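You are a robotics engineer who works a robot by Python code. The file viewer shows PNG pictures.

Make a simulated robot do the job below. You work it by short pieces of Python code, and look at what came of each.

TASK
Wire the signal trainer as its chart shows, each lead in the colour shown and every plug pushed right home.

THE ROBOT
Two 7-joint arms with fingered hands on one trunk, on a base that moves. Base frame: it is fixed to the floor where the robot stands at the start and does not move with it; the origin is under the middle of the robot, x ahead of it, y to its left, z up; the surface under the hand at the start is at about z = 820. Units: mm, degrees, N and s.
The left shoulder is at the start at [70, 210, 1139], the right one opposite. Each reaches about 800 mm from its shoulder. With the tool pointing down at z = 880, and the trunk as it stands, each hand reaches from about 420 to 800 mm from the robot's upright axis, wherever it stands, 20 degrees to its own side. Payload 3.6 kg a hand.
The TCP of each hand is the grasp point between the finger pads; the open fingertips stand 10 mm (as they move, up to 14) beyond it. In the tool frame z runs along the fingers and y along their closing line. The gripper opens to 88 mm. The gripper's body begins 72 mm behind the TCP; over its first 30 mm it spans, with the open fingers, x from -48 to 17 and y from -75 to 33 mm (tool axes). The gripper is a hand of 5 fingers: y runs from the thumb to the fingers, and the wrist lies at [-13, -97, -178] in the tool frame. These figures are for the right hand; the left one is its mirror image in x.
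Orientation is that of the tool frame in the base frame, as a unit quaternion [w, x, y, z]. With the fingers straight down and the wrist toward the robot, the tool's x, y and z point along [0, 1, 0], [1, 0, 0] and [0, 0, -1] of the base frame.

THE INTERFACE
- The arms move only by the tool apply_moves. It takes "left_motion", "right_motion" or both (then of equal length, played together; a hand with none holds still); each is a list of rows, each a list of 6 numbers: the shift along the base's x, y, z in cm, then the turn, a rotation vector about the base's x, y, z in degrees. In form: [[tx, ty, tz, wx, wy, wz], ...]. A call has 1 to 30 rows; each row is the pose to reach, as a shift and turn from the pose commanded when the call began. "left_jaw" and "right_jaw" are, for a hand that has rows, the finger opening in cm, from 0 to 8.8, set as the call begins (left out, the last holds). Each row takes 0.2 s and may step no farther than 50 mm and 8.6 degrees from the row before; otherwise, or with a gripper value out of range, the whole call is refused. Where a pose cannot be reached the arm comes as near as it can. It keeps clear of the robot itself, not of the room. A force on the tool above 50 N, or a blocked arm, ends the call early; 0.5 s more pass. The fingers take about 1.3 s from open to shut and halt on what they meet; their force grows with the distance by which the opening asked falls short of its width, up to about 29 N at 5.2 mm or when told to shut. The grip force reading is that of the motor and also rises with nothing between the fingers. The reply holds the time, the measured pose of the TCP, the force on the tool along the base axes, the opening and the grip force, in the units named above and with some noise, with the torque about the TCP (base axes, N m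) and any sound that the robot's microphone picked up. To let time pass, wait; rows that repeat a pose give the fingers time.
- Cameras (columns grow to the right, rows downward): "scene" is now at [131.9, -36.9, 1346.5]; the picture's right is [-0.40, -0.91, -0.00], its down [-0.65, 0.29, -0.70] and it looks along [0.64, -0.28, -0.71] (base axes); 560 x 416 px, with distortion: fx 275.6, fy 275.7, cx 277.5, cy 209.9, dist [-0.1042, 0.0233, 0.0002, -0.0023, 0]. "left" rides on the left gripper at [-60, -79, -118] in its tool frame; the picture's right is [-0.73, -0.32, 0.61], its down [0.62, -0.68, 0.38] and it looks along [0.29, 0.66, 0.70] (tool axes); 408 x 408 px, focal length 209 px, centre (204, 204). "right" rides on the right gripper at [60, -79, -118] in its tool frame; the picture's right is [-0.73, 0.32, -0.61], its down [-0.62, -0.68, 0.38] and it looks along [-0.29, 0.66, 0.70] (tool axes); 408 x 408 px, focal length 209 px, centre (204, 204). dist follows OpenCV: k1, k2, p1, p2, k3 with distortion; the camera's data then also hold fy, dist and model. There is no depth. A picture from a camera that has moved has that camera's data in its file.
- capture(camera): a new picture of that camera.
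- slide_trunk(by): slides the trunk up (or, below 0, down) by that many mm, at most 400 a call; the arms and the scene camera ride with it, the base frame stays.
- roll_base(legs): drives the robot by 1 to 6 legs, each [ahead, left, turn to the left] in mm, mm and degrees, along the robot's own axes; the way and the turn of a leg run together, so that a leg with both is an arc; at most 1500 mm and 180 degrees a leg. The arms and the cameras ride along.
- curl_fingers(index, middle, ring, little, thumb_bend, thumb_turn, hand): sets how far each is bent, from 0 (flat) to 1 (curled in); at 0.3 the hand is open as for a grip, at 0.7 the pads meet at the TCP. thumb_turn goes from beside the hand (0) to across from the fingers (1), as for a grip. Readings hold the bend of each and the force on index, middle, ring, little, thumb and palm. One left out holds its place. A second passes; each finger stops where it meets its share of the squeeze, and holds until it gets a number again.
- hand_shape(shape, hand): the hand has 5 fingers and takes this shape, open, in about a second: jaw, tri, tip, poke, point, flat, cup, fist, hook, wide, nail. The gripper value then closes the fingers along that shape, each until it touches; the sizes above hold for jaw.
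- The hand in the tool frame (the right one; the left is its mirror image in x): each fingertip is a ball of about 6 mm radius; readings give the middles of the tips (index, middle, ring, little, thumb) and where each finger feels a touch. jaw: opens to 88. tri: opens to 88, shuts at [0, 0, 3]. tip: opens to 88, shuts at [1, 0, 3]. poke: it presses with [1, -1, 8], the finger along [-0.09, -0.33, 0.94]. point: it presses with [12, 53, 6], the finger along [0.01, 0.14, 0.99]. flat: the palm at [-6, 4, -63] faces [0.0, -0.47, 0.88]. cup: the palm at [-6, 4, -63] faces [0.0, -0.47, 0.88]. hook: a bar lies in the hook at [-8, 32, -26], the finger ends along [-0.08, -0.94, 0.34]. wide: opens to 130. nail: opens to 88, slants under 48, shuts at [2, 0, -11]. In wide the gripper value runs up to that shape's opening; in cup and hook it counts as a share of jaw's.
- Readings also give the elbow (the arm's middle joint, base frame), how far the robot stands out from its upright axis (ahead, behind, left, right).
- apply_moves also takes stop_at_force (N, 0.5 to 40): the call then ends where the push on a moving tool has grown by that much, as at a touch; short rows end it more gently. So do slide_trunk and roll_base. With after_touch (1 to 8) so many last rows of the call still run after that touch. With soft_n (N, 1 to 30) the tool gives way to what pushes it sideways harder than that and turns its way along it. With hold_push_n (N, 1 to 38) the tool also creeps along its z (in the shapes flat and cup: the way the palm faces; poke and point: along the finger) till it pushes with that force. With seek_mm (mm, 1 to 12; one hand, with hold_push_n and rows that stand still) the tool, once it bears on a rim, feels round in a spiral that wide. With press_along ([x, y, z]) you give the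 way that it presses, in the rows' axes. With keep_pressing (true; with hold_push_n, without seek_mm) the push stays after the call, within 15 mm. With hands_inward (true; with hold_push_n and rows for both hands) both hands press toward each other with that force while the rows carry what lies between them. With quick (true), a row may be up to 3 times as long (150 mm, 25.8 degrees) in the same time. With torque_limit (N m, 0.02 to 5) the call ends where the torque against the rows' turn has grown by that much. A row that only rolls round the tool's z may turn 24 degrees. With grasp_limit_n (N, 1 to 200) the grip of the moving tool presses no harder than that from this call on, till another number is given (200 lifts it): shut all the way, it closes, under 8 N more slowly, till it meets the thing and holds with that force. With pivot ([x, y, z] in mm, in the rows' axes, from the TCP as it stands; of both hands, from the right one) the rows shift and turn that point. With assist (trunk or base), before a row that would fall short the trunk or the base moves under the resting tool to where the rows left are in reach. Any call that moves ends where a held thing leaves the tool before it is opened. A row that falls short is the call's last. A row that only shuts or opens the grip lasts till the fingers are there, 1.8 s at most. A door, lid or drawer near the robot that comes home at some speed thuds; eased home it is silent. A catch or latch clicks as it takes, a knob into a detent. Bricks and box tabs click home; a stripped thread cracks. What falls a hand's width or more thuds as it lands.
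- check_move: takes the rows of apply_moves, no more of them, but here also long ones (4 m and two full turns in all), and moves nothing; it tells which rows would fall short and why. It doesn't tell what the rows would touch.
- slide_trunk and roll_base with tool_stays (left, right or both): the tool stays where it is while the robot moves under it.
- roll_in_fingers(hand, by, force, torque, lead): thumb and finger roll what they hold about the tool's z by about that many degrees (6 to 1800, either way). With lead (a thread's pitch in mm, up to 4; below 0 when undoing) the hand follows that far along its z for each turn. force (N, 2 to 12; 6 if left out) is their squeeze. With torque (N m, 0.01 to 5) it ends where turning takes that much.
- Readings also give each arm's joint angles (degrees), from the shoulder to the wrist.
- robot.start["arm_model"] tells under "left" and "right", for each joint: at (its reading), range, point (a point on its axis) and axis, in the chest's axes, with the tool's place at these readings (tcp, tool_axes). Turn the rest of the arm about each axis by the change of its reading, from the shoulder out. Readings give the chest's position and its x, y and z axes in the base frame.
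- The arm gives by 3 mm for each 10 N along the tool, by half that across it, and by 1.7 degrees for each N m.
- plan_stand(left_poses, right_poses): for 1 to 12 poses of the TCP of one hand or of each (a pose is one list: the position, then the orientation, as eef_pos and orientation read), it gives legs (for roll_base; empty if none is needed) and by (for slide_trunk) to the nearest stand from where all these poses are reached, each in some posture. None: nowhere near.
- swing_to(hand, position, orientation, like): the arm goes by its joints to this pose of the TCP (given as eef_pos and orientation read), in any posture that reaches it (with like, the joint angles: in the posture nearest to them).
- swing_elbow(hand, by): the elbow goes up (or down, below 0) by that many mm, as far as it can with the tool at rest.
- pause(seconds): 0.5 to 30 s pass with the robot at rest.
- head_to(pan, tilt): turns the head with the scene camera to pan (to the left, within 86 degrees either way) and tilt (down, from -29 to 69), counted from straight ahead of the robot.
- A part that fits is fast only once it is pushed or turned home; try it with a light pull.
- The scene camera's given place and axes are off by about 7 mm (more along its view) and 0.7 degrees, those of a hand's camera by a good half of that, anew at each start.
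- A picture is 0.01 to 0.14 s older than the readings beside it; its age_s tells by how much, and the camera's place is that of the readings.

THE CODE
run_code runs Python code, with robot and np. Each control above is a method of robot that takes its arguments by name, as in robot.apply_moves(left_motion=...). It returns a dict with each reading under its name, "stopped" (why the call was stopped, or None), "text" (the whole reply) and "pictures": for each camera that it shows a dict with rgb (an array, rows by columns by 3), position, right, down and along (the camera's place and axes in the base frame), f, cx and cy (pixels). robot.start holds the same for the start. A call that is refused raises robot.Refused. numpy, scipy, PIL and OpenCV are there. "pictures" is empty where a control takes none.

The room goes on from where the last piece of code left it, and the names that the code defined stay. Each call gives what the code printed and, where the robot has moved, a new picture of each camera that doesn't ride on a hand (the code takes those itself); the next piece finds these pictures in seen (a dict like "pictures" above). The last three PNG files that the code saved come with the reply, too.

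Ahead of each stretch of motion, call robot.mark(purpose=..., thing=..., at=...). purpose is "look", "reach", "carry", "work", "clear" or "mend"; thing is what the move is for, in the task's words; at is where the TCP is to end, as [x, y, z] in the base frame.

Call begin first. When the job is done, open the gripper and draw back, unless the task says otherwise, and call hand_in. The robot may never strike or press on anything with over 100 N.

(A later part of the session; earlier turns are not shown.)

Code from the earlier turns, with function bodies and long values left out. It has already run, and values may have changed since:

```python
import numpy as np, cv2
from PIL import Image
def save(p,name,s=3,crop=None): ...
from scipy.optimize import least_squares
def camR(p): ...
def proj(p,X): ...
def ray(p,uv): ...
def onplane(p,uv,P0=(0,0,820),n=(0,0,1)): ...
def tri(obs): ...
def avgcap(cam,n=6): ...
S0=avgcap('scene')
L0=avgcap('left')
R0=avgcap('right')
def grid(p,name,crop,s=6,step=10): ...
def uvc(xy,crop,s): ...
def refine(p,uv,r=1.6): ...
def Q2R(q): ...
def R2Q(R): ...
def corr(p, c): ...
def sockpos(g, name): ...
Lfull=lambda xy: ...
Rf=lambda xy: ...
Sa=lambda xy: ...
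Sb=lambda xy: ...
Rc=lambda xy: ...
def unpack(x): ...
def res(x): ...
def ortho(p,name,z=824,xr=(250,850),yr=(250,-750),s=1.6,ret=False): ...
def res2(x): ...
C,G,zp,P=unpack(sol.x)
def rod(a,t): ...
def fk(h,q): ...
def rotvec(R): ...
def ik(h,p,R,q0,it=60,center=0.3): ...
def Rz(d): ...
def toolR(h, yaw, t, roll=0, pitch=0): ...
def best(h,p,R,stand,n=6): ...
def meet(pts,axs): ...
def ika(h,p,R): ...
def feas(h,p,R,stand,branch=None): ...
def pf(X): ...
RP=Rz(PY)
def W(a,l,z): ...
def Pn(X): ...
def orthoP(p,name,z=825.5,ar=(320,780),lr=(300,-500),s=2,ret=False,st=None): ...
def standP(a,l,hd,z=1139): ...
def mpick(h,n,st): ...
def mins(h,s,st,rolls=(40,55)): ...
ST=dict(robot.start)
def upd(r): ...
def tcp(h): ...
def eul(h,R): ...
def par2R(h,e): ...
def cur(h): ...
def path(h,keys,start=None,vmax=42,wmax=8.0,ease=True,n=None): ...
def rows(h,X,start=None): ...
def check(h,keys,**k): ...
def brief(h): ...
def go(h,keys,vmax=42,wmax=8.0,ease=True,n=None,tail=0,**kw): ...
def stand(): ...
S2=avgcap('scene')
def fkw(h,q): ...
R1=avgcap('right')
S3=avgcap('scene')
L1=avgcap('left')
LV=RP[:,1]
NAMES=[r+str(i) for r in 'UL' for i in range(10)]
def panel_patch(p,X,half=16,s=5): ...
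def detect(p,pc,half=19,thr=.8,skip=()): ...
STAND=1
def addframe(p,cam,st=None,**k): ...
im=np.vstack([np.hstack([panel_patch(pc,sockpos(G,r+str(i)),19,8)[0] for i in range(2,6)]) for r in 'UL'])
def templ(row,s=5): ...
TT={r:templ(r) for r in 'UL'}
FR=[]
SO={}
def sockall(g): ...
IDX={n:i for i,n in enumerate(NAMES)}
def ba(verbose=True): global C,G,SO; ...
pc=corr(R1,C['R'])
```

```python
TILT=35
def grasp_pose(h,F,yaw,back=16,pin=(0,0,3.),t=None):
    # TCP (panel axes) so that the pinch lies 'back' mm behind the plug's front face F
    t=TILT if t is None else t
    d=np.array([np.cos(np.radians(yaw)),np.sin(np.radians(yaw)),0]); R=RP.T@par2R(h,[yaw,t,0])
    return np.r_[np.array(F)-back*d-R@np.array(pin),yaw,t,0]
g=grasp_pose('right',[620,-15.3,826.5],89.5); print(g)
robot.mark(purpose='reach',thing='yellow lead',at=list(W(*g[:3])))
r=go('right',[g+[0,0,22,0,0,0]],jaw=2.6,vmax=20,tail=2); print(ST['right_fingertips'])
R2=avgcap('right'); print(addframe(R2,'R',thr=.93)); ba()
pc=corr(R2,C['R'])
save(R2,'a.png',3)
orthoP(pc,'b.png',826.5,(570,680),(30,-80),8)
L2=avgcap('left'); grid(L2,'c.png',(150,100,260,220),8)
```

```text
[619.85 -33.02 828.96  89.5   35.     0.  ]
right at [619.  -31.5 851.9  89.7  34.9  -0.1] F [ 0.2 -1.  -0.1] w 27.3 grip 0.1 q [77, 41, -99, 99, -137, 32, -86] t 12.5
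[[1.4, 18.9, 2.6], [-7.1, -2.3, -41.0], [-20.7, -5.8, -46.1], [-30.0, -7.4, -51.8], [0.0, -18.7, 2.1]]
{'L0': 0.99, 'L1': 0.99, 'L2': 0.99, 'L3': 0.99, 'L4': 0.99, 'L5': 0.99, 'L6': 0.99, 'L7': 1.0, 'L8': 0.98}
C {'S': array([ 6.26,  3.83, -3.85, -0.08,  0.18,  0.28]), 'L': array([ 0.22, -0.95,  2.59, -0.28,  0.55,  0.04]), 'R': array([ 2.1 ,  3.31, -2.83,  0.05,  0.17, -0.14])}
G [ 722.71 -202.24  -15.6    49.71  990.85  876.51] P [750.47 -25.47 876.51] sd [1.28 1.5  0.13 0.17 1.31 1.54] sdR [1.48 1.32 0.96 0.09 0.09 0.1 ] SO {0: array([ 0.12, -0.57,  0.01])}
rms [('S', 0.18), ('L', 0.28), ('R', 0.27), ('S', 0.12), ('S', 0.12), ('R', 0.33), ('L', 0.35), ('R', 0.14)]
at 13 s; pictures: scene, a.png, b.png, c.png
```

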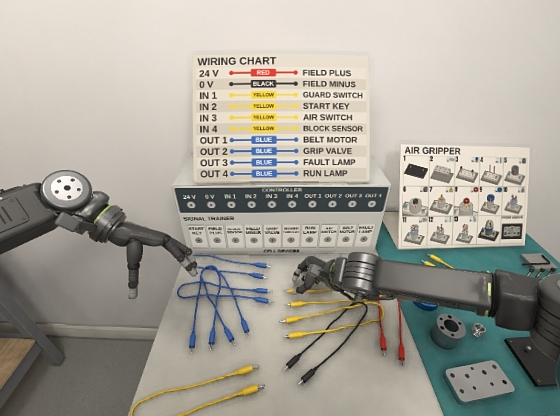

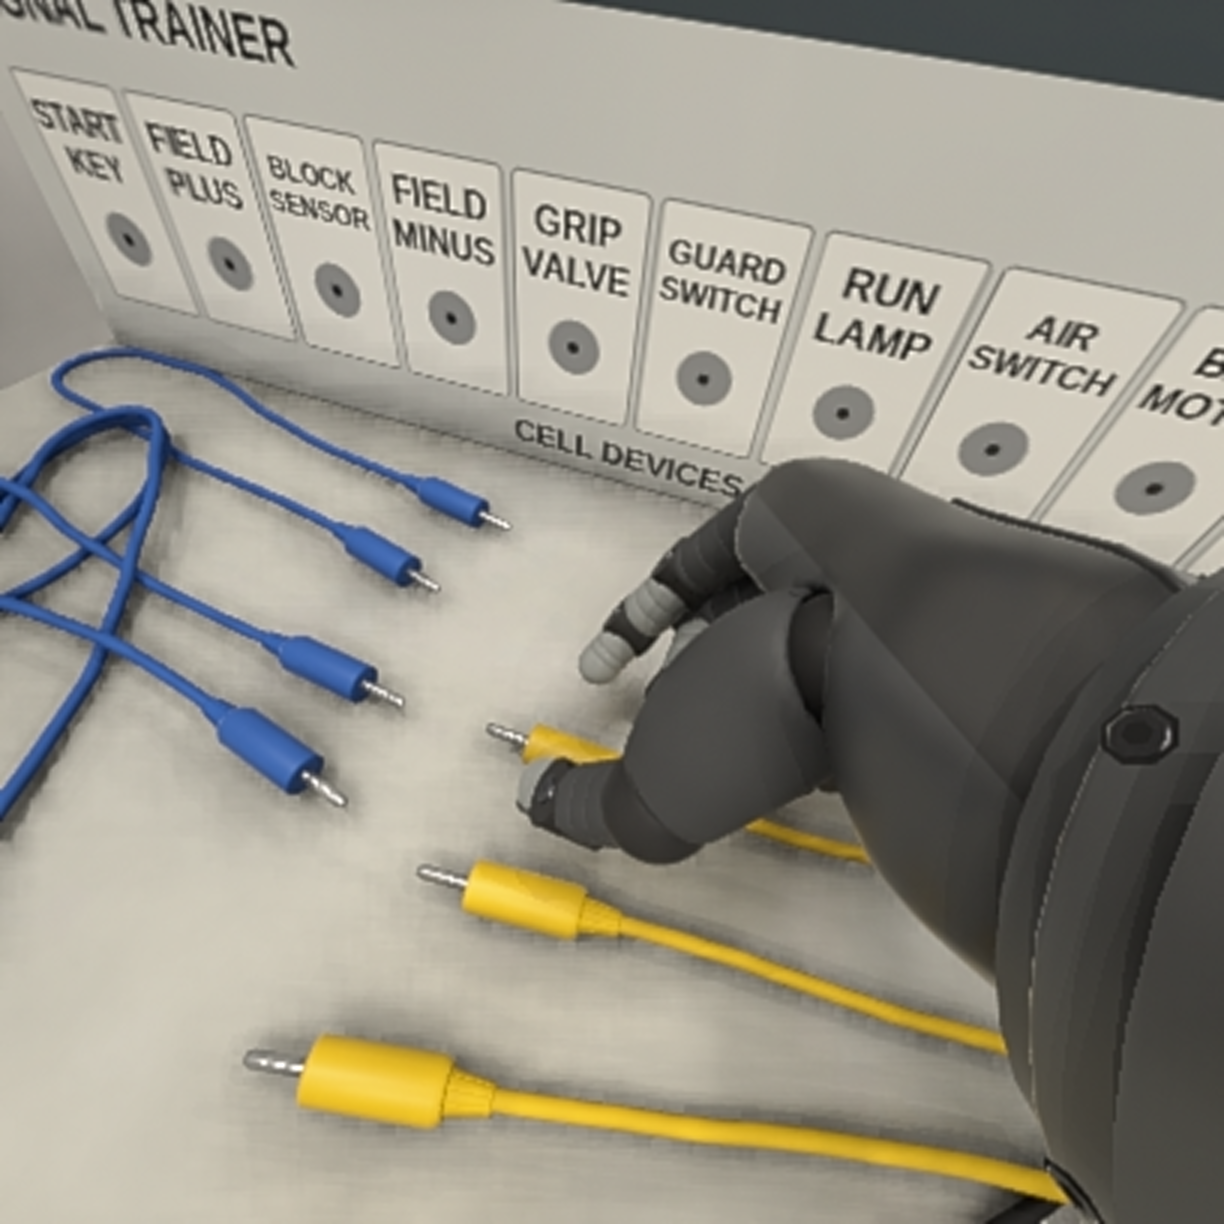

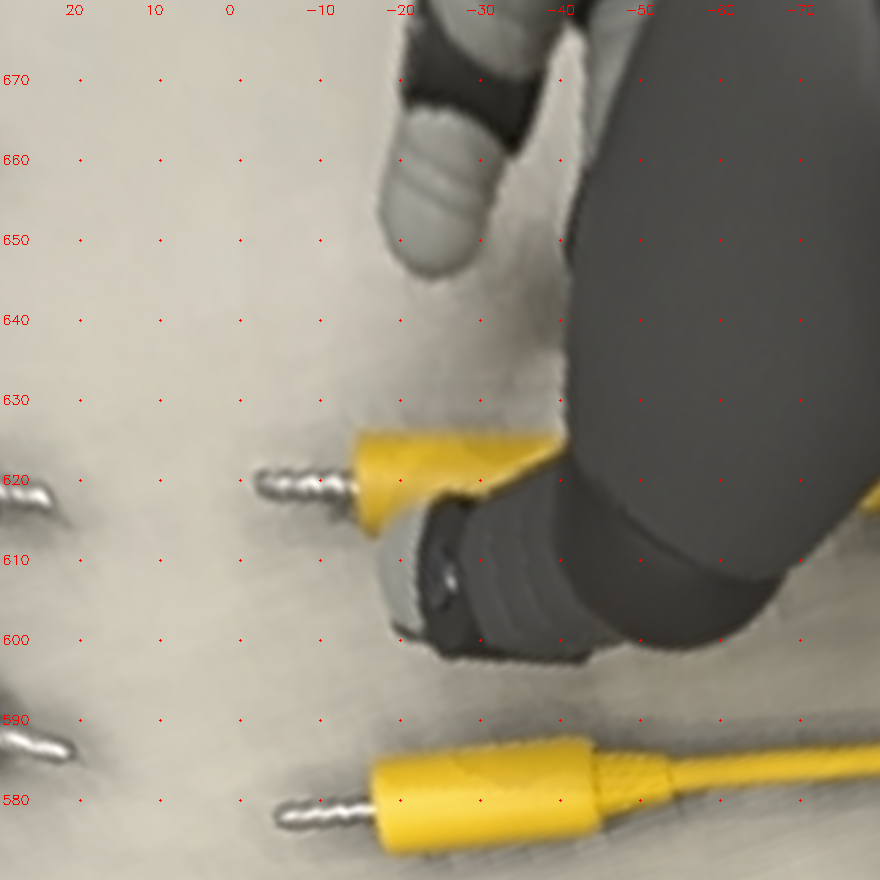

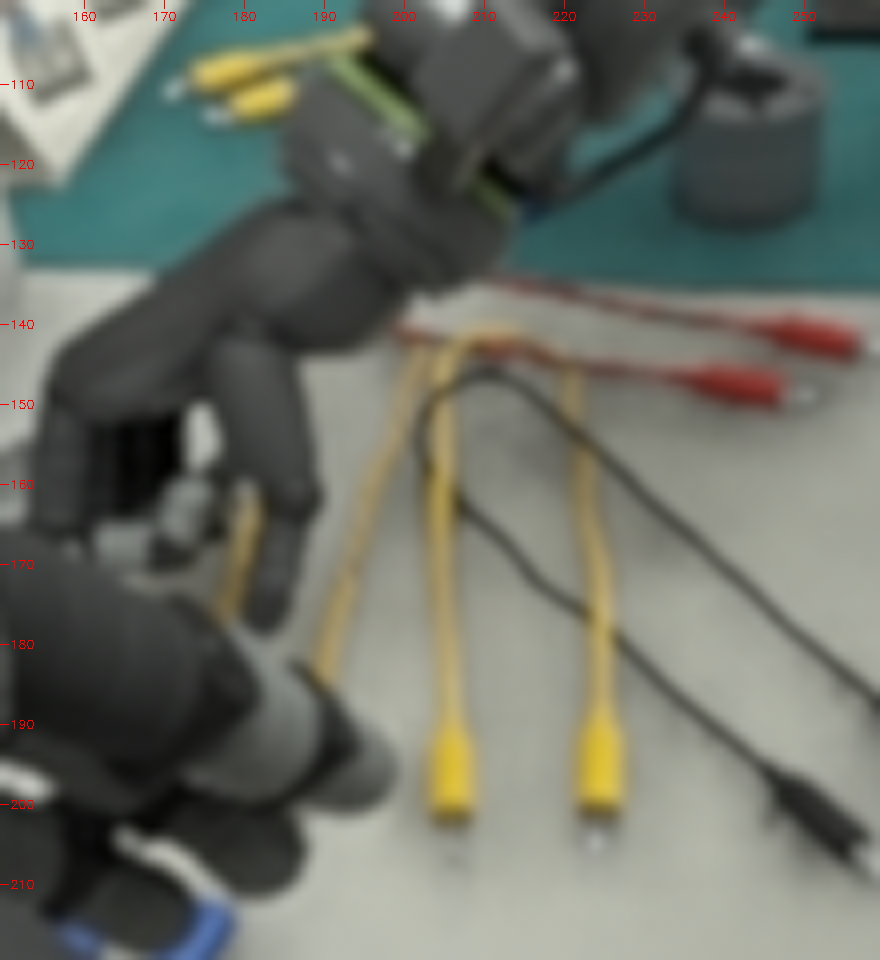

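```python
def line(h,pts,**kw):
    # straight rows through the given poses (panel axes)
    if 'jaw' in kw: kw[h+'_jaw']=kw.pop('jaw')
    r=upd(robot.apply_moves(**{h+'_motion':rows(h,np.array(pts,float))},**kw)); brief(h); return r
g=grasp_pose('right',[619.8,-15.0,826.5],89.7,pin=(.7,0,2.5)); print(g)
pts=[np.r_[g[:2],z,g[3:]] for z in (847,842,837,834,832.5,831.5,830.7,830,829.3,828.6,827.9,827.2,826.5,825.8,825.1)]
r=line('right',pts,stop_at_force=2.5); print(r['text'][r['text'].find('right_eef_pos'):]); print(r['text'][:200])
R3=avgcap('right'); pc=corr(R3,C['R']); orthoP(pc,'b.png',826.5,(580,670),(10,-80),8)
```

```text
[619.71 -33.01 828.15  89.7   35.     0.  ]
STOPPED: stopped in row 12 (right hand): the force on the tool changed by as much as was asked; the commanded pose now lies on the row's line, as far along as the tool got
right at [619.8 -33.2 830.3  89.8  34.8  -0.1] F [ 1.  -1.   0.4] w 25.9 grip 0.1 q [74, 40, -98, 96, -139, 30, -86] t 15.4
right_eef_pos: [588.1, -198.5, 830.3]
right_orientation: [-0.18, 0.761, 0.576, 0.239]
right_contact_force: [0.7, -1.2, 0.4]
right_moment: [0.02, 0.0, 0.02]
right_width: 25.9
right_finger_force: 0.1
right_shape: tip
right_bend: [0.58, 0.93, 0.95, 0.96, 0.6, 1.0]
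right_finger forces: [0.0, 0.0, 0.1, 0.1, 1.4, 0.0]
right_fingertips: [[1.4, 18.9, 2.6], [-7.1, -2.3, -41.0], [-20.7, -5.8, -46.1], [-30.0, -7.4, -51.8], [-0.1, -18.7, 3.1]]
right_touch: [-, -, -, -, [-5.2, -20.4, 8.9]]
right_joint angles: [74.1, 40.2, -98.4, 96.1, -138.8, 30.5, -85.9]
right_elbow: [243.7, -448.3, 1064.2]
right joints allow a turn about the tool's z of: [120.0, -110.0]
trunk travel left (down, up): [-672.0, 268.0]
robot x, y, heading: [45.2, 10.5, -15.9]
stands out: [620.0, 267.0, 535.0, 455.0]
chest position: [48.2, 8.0, 1135.9]
chest axes: [[0.963, -0.2695, -0.0029], [0.2695, 0.963, -0.0005], [0.0029, -0.0003, 1.0]]
head pan, tilt: [-0.1, 34.1]
stopped in row 12 (right hand): the force on the tool changed by as much as was asked; the commanded pose now lies on the row's line, as far along as the tool got
time: 15.4
left_eef_pos: [524.6, 60.8, 1010.8]
left_orientation: [0.04, 0.946, 0.12, -0.299]
left_contact_force: [-0.3, -0.9, -0.4]
left_moment: [0.02, 0.0, -0.02]
left_width: 87.7
left_finger_force:
at 15 s; pictures: scene, b.png
```

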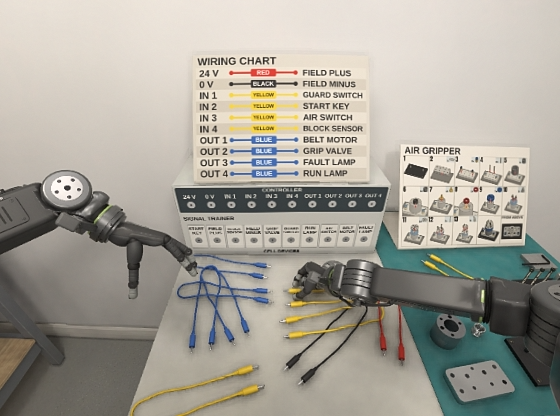

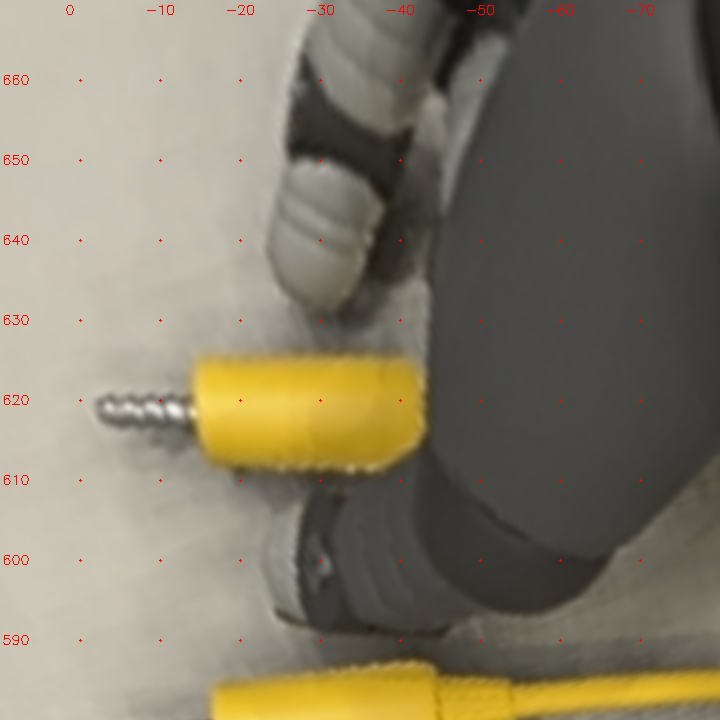

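```python
def hs(h):
    print('  tips',ST[h+'_fingertips'][0],ST[h+'_fingertips'][4],'ff',ST[h+'_finger forces'],'touch',ST.get(h+'_touch'),'M',Pn(ST[h+'_moment']).round(2))
def extra(r):
    t=r['text']; 
    for ln in t.split('\n'):
        if not(ln.startswith(('left_','right_','time','trunk','robot x','stands','chest','head','right joints','left joints'))): print('  >',ln)
e=np.array([619.3,-33.2,828.8,89.7,35,5])
r=line('right',[e,e,e],jaw=0,grasp_limit_n=16); hs('right'); extra(r)
R4=avgcap('right'); pc=corr(R4,C['R']); orthoP(pc,'b.png',825.5,(580,670),(10,-80),8)
```

```text
right at [620.7 -33.4 829.   89.7  35.2   5.2] F [-0.  -0.7  3.2] w 7.0 grip 15.9 q [78, 39, -102, 93, -126, 29, -92] t 16.7
  tips [4.1, 10.8, 2.8] [0.8, -8.3, 1.6] ff [11.9, 0.0, 0.1, 0.0, 12.1, 0.0] touch [[3.5, 6.3, 4.1], None, None, None, [0.1, -3.9, 4.2]] M [-0.01 -0.04  0.  ]
at 17 s; pictures: scene, b.png
```

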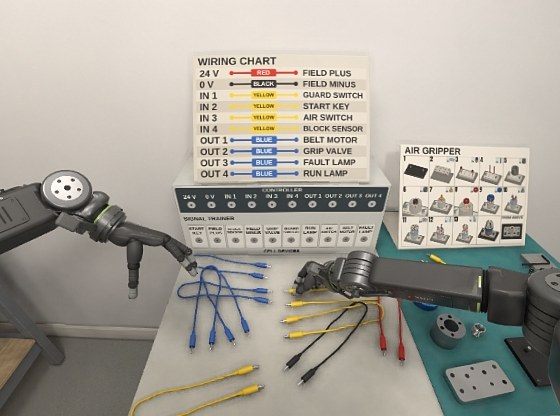

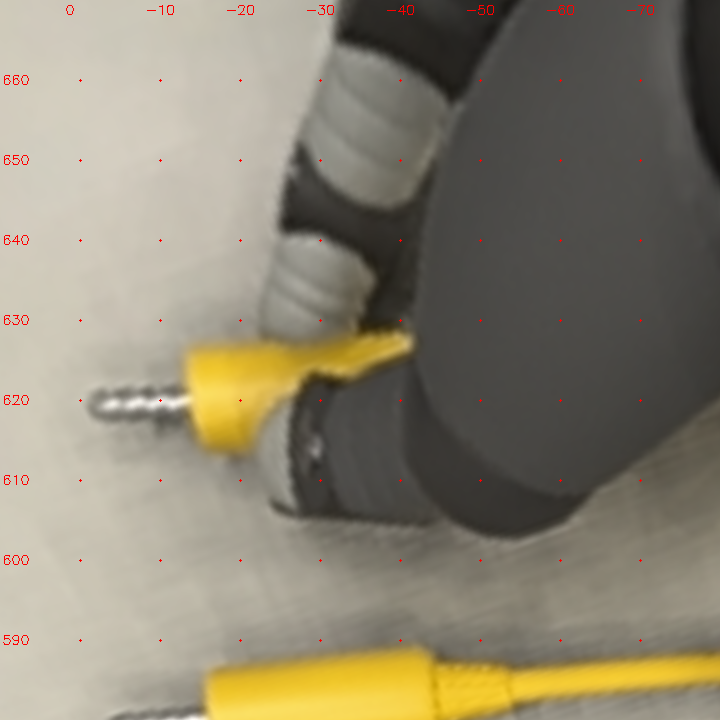

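```python
def dirv(yaw,pitch=0):
    y,p=np.radians(yaw),np.radians(pitch); return np.array([np.cos(y)*np.cos(p),np.sin(y)*np.cos(p),np.sin(p)])
def intool(h,F,d):
    p,R=tcp(h); return R.T@(RP@np.array(F)-p),R.T@(RP@np.array(d))
def align(a,b):
    c=np.cross(a,b); s=np.linalg.norm(c); return np.eye(3) if s<1e-9 else rod(c/s,np.arctan2(s,a@b))
def sockP(n): return Pn(sockpos(G,n))
def plug_pose(h,ih,F,roll,d=(1,0,0)):
    # TCP (panel axes) that puts the held plug's front face at F, pointing along d
    R=par2R(h,[0,TILT,roll]); R=align(R@ih[1],RP@np.array(d,float))@R
    return np.r_[np.array(F)-Pn(R@ih[0]),eul(h,R)]
IH={'right':intool('right',[620.3,-13.7,825.5],dirv(91.5))}; print(IH)
pre=plug_pose('right',IH['right'],sockP('L5')-[25,0,0],45); print(pre)
c=cur('right'); keys=[c+[0,0,16,0,0,0],[640,-33,872,65,35,15],pre]
r=check('right',keys)
if r.get('every row is in reach') is not None or 'every row' in r['text']:
    robot.mark(purpose='carry',thing='yellow lead to GUARD SWITCH',at=list(W(*pre[:3])))
    r=go('right',keys,vmax=14,wmax=7); hs('right'); extra(r)
    R5=avgcap('right'); print(addframe(R5,'R',thr=.95)); save(R5,'a.png',3); grid(R5,'b.png',(130,180,250,290),9)
```

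```text
{'right': (array([14.09, -0.18, 14.28]), array([ 0.81, -0.03,  0.58]))}
[705.72 -27.63 879.27  -2.48  33.64  44.98]
15 rows: every row is in reach
right fingertips at the last pose, as now bent (base frame): [[672.0, -221.0, 871.0], [636.0, -226.0, 904.0], [623.0, -218.0, 905.0], [614.0, -214.0, 904.0], [675.0, -210.0, 883.0]]
STOPPED: stopped in row 17 (right hand): the held thing left the tool; the commanded pose is now the measured one
right at [704.9 -26.7 878.6  -2.2  33.3  44.8] F [ 0.4  0.5 -0.3] w 0.1 grip 6.5 q [78, 21, -87, 76, -122, 70, -6] t 21.2
  tips [0.7, 5.8, 3.3] [0.0, -4.2, 3.2] ff [0.1, 0.0, 0.1, 0.0, 0.0, 0.1] touch [[3.5, 6.3, 4.1], None, None, None, [0.1, -3.9, 4.2]] M [-0.01 -0.03  0.  ]
  > stopped in row 17 (right hand): the held thing left the tool; the commanded pose is now the measured one
{}
at 21 s; pictures: scene, a.png, b.png
```

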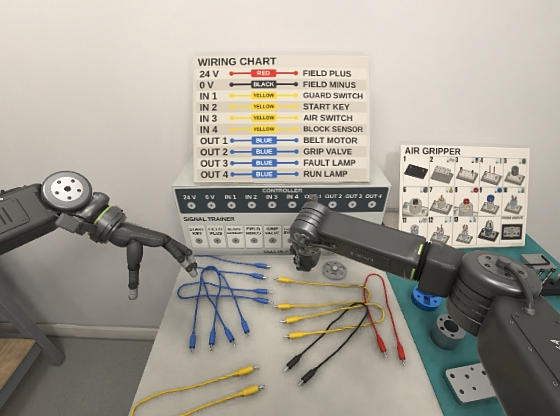

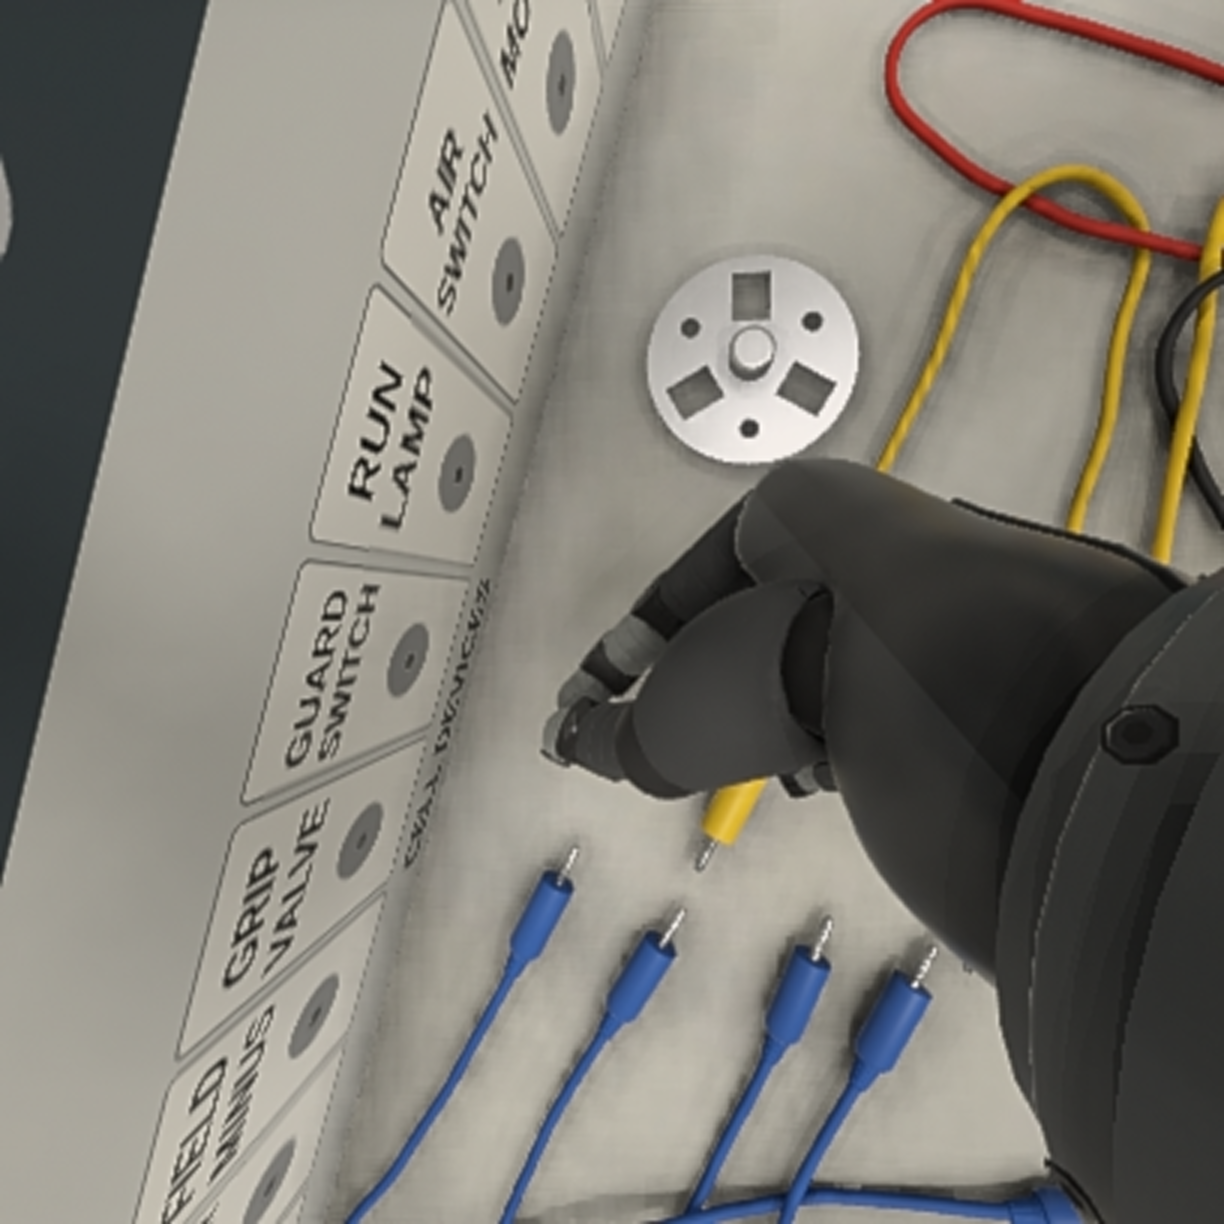

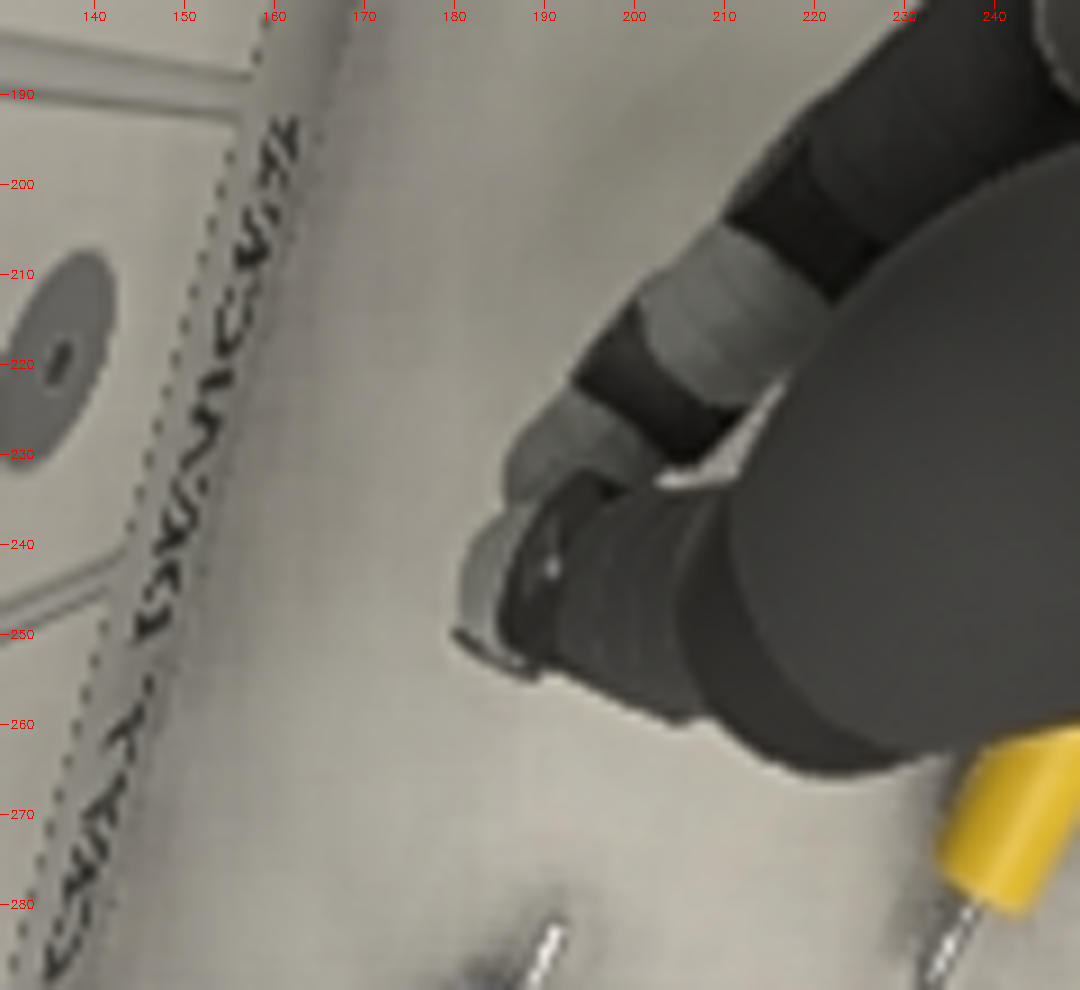

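```python
pc=corr(R5,C['R']); orthoP(pc,'a.png',825.5,(560,750),(100,-260),4,st=20)
S4=avgcap('scene'); orthoP(corr(S4,C['S']),'b.png',825,(380,760),(280,-320),2.5)
L3=avgcap('left'); grid(L3,'c.png',(110,90,260,220),7)
```

```text
at 21 s; pictures: a.png, b.png, c.png
```

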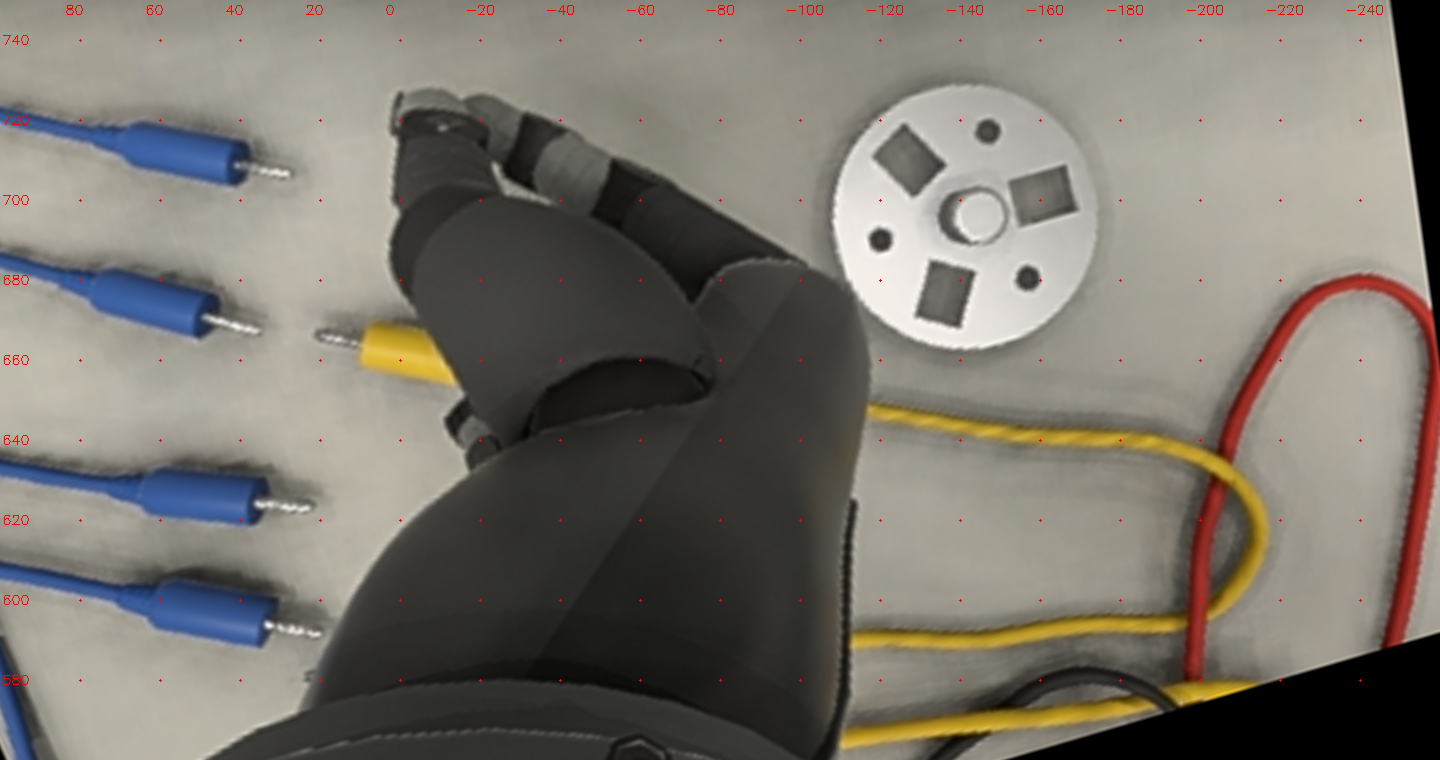

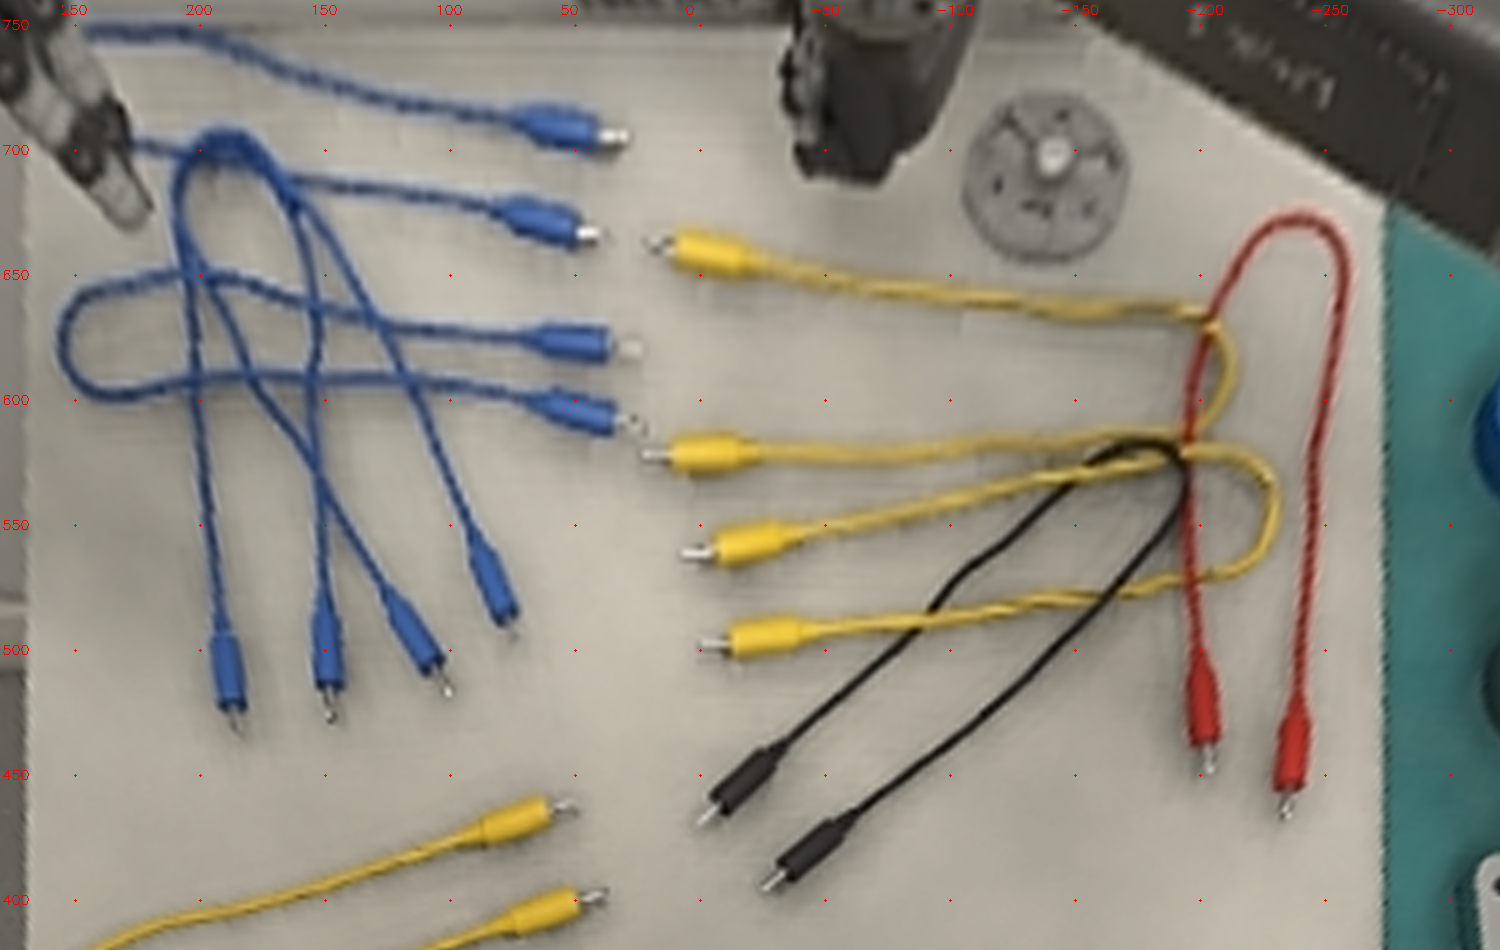

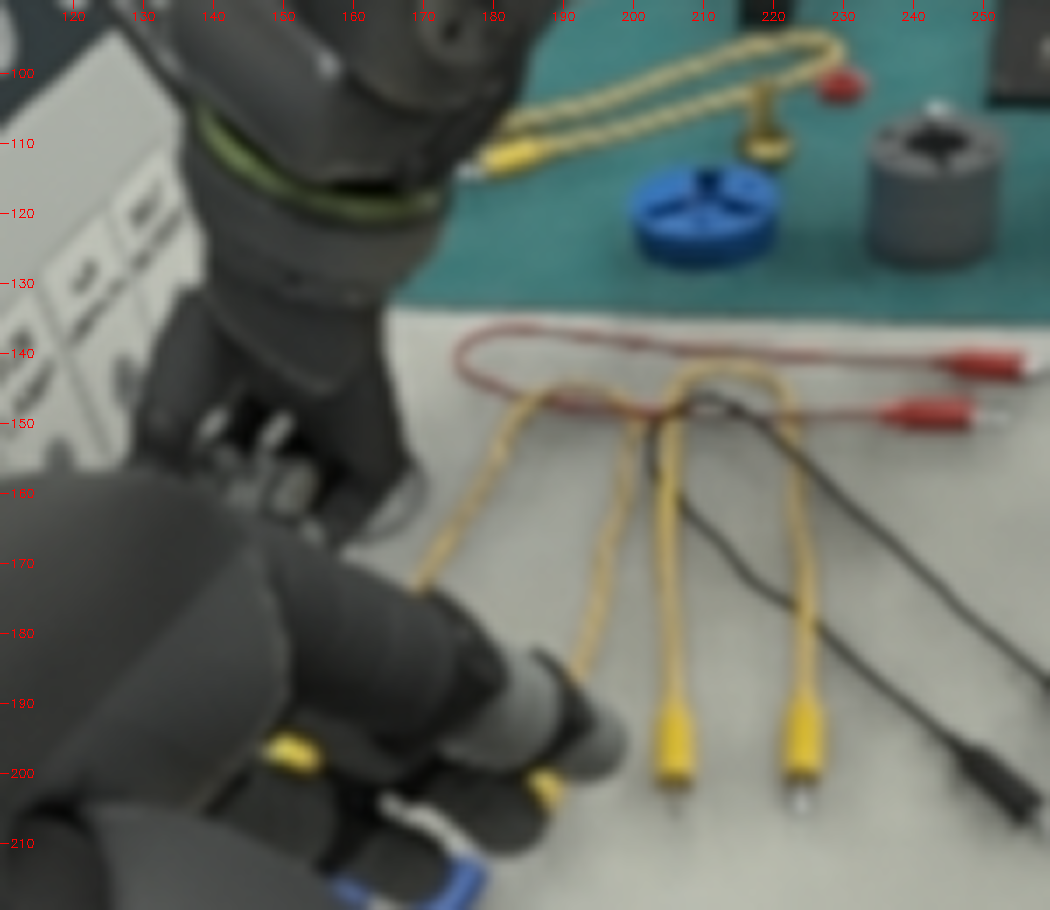

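```python
print({n:round(v[1],2) for n,v in detect(R5,corr(R5,C['R']),half=22,thr=.5).items()})
g=grasp_pose('right',[662,10,825.5],82)
robot.mark(purpose='mend',thing='yellow lead',at=list(W(*g[:3])))
r=go('right',[g+[0,0,38,0,0,0]])
r=upd(robot.hand_shape(shape='nail',hand='right')); print(ST['right_fingertips'],ST['right_bend'])
r=go('right',[g+[0,0,22,0,0,0]],jaw=2.2,n=3,tail=3); print(ST['right_fingertips'],ST['right_bend'])
R6=avgcap('right'); print(addframe(R6,'R',thr=.93)); grid(R6,'a.png',(130,160,290,310),7)
pc=corr(R6,C['R']); orthoP(pc,'b.png',825.5,(620,710),(50,-50),8)
L3=avgcap('left'); grid(L3,'c.png',(110,110,220,230),7)
```

```text
{}
right at [658.5  -7.3 866.5  82.   35.3   0.1] F [-0.2 -0.6  0.2] w 0.1 grip 15.8 q [82, 33, -102, 91, -139, 36, -74] t 24.5
[[-0.3, 46.5, 3.2], [-7.5, -3.8, -40.8], [-21.0, -4.8, -50.0], [-31.0, -7.3, -55.1], [-0.6, -45.1, 2.5]] [0.33, 0.94, 0.98, 0.99, 0.33, 0.98]
right at [660.8  -8.6 850.   81.9  35.1   0.1] F [ 0.2 -0.  -0.4] w 22.5 grip 0.1 q [80, 32, -102, 89, -141, 35, -73] t 27.4
[[1.8, 15.4, -11.4], [-7.3, -2.9, -39.9], [-20.8, -5.0, -46.8], [-31.1, -7.3, -51.9], [2.1, -15.9, -11.7]] [0.72, 0.93, 0.95, 0.97, 0.5, 1.0]
{'L1': 0.99, 'L2': 0.99, 'L3': 0.99, 'L4': 0.99, 'L5': 0.99}
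at 27 s; pictures: scene, a.png, b.png, c.png
```

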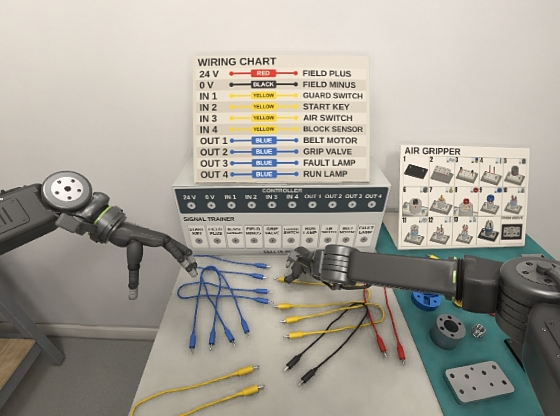

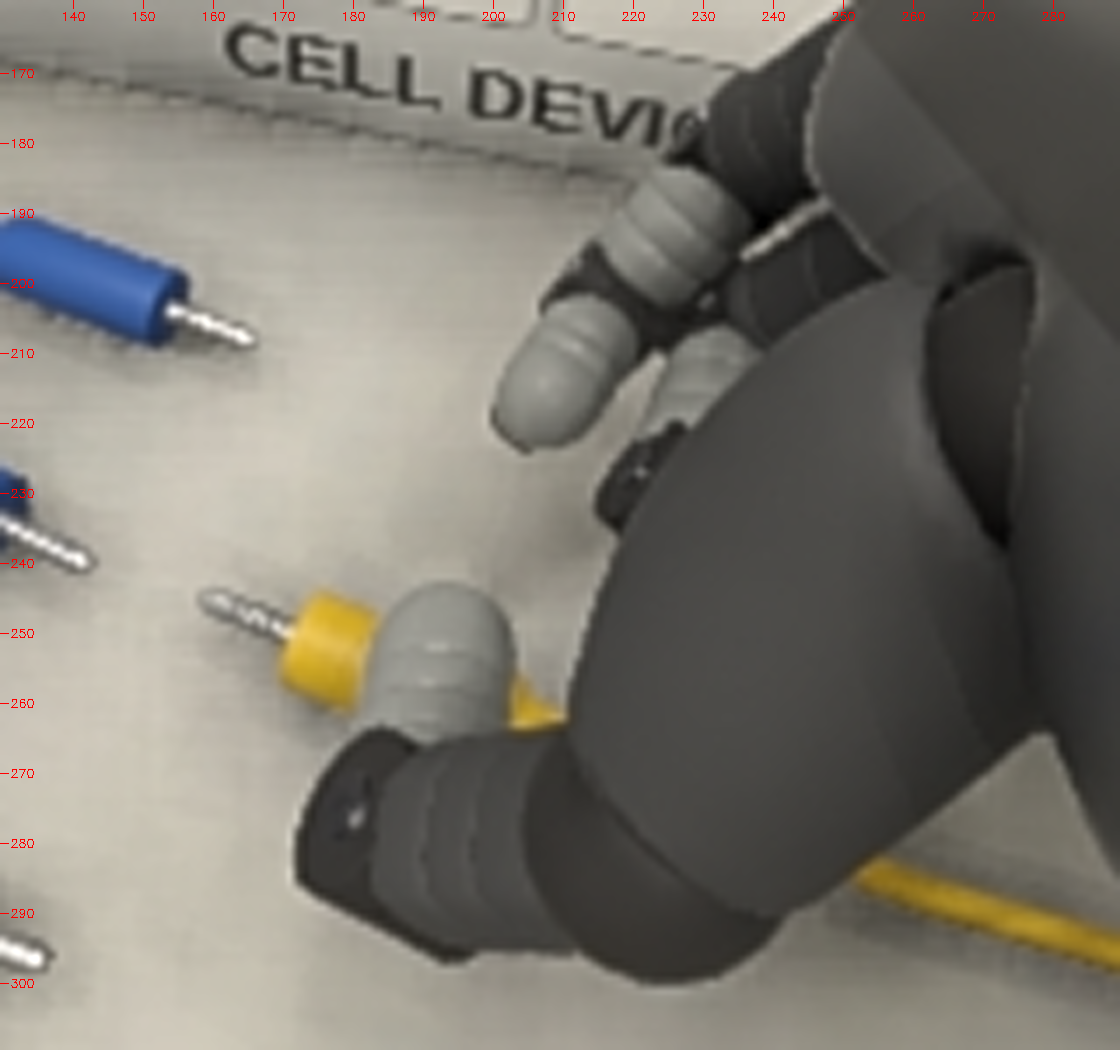

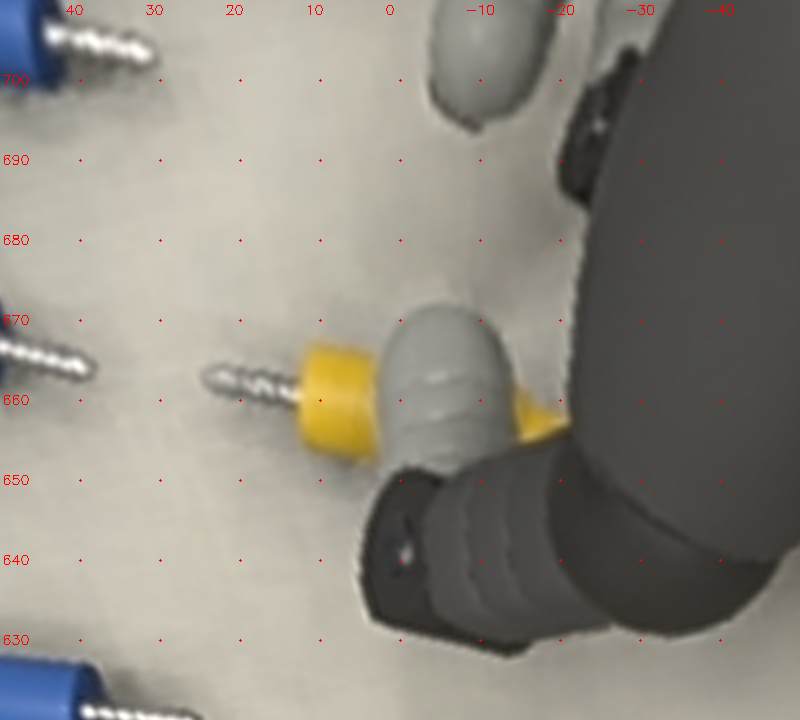

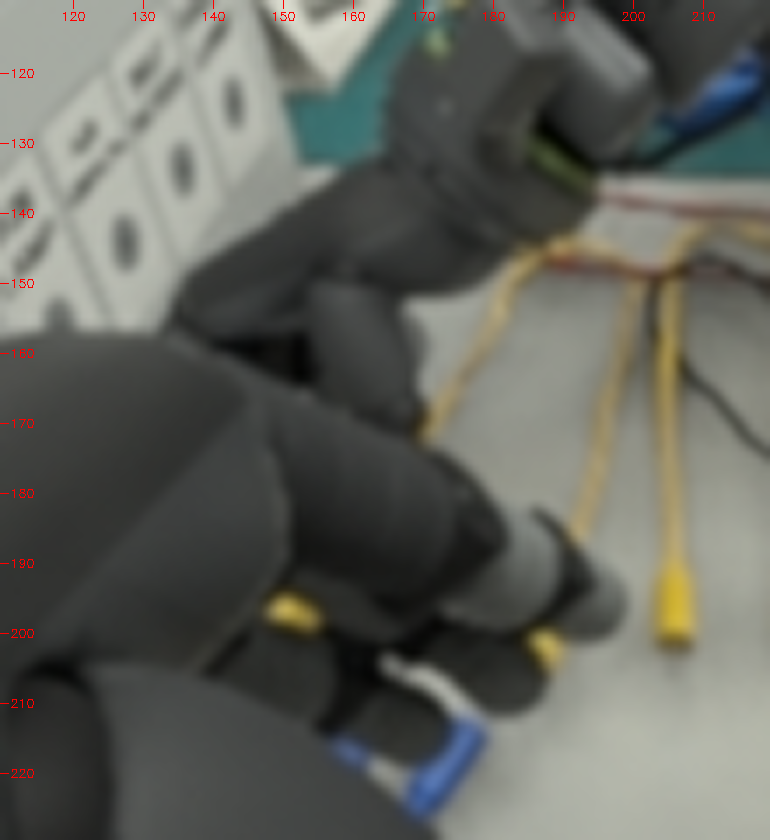

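```python
PIN={'right':(2,-.2,-11.5),'left':(-2,-.2,-11.5)}
g=grasp_pose('right',[661,11.8,825.5],81,back=17,pin=PIN['right']); print(g)
# ball middles are expected about 8 mm over the table when the nails stand on it
pts=[np.r_[g[:2],g[2]+dz,g[3:]] for dz in (28,22,16,11,8.5,7,6,5.2,4.4,3.6,2.8,2,1.2,.4,-.4,-1.2)]
r=line('right',pts,stop_at_force=2.5); hs('right')
def tipsP(h):
    p,R=tcp(h); T=np.array(ST[h+'_fingertips']); o=[Pn(p+R@T[i]).round(1) for i in(0,4)]
    t=ST.get(h+'_touch') or []
    print('  ballsP',o,'touchP',[Pn(p+R@np.array(x)).round(1) for x in t if x is not None])
tipsP('right')
R7=avgcap('right'); grid(R7,'a.png',(130,160,290,310),7)
```

```text
[659.31  -0.13 814.93  81.    35.     0.  ]
STOPPED: stopped in row 14 (right hand): the force on the tool changed by as much as was asked; the commanded pose now lies on the row's line, as far along as the tool got
right at [657.7   1.5 818.9  81.1  35.1  -0.1] F [-0.  -0.7 -0.3] w 22.2 grip 0.1 q [75, 30, -101, 86, -147, 34, -70] t 31.1
  tips [1.7, 18.0, -10.9] [1.9, -18.2, -11.1] ff [0.0, 0.3, 0.0, 0.0, 0.0, 0.1] touch [[3.5, 6.3, 4.1], None, None, None, [0.1, -3.9, 4.2]] M [0.01 0.   0.  ]
  ballsP [array([674.7,  -6.1, 828.8]), array([638.9,  -0.5, 829. ])] touchP [array([664.7,   5.7, 817.6]), array([654.2,   4.5, 815.5])]
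at 31 s; pictures: scene, a.png
```

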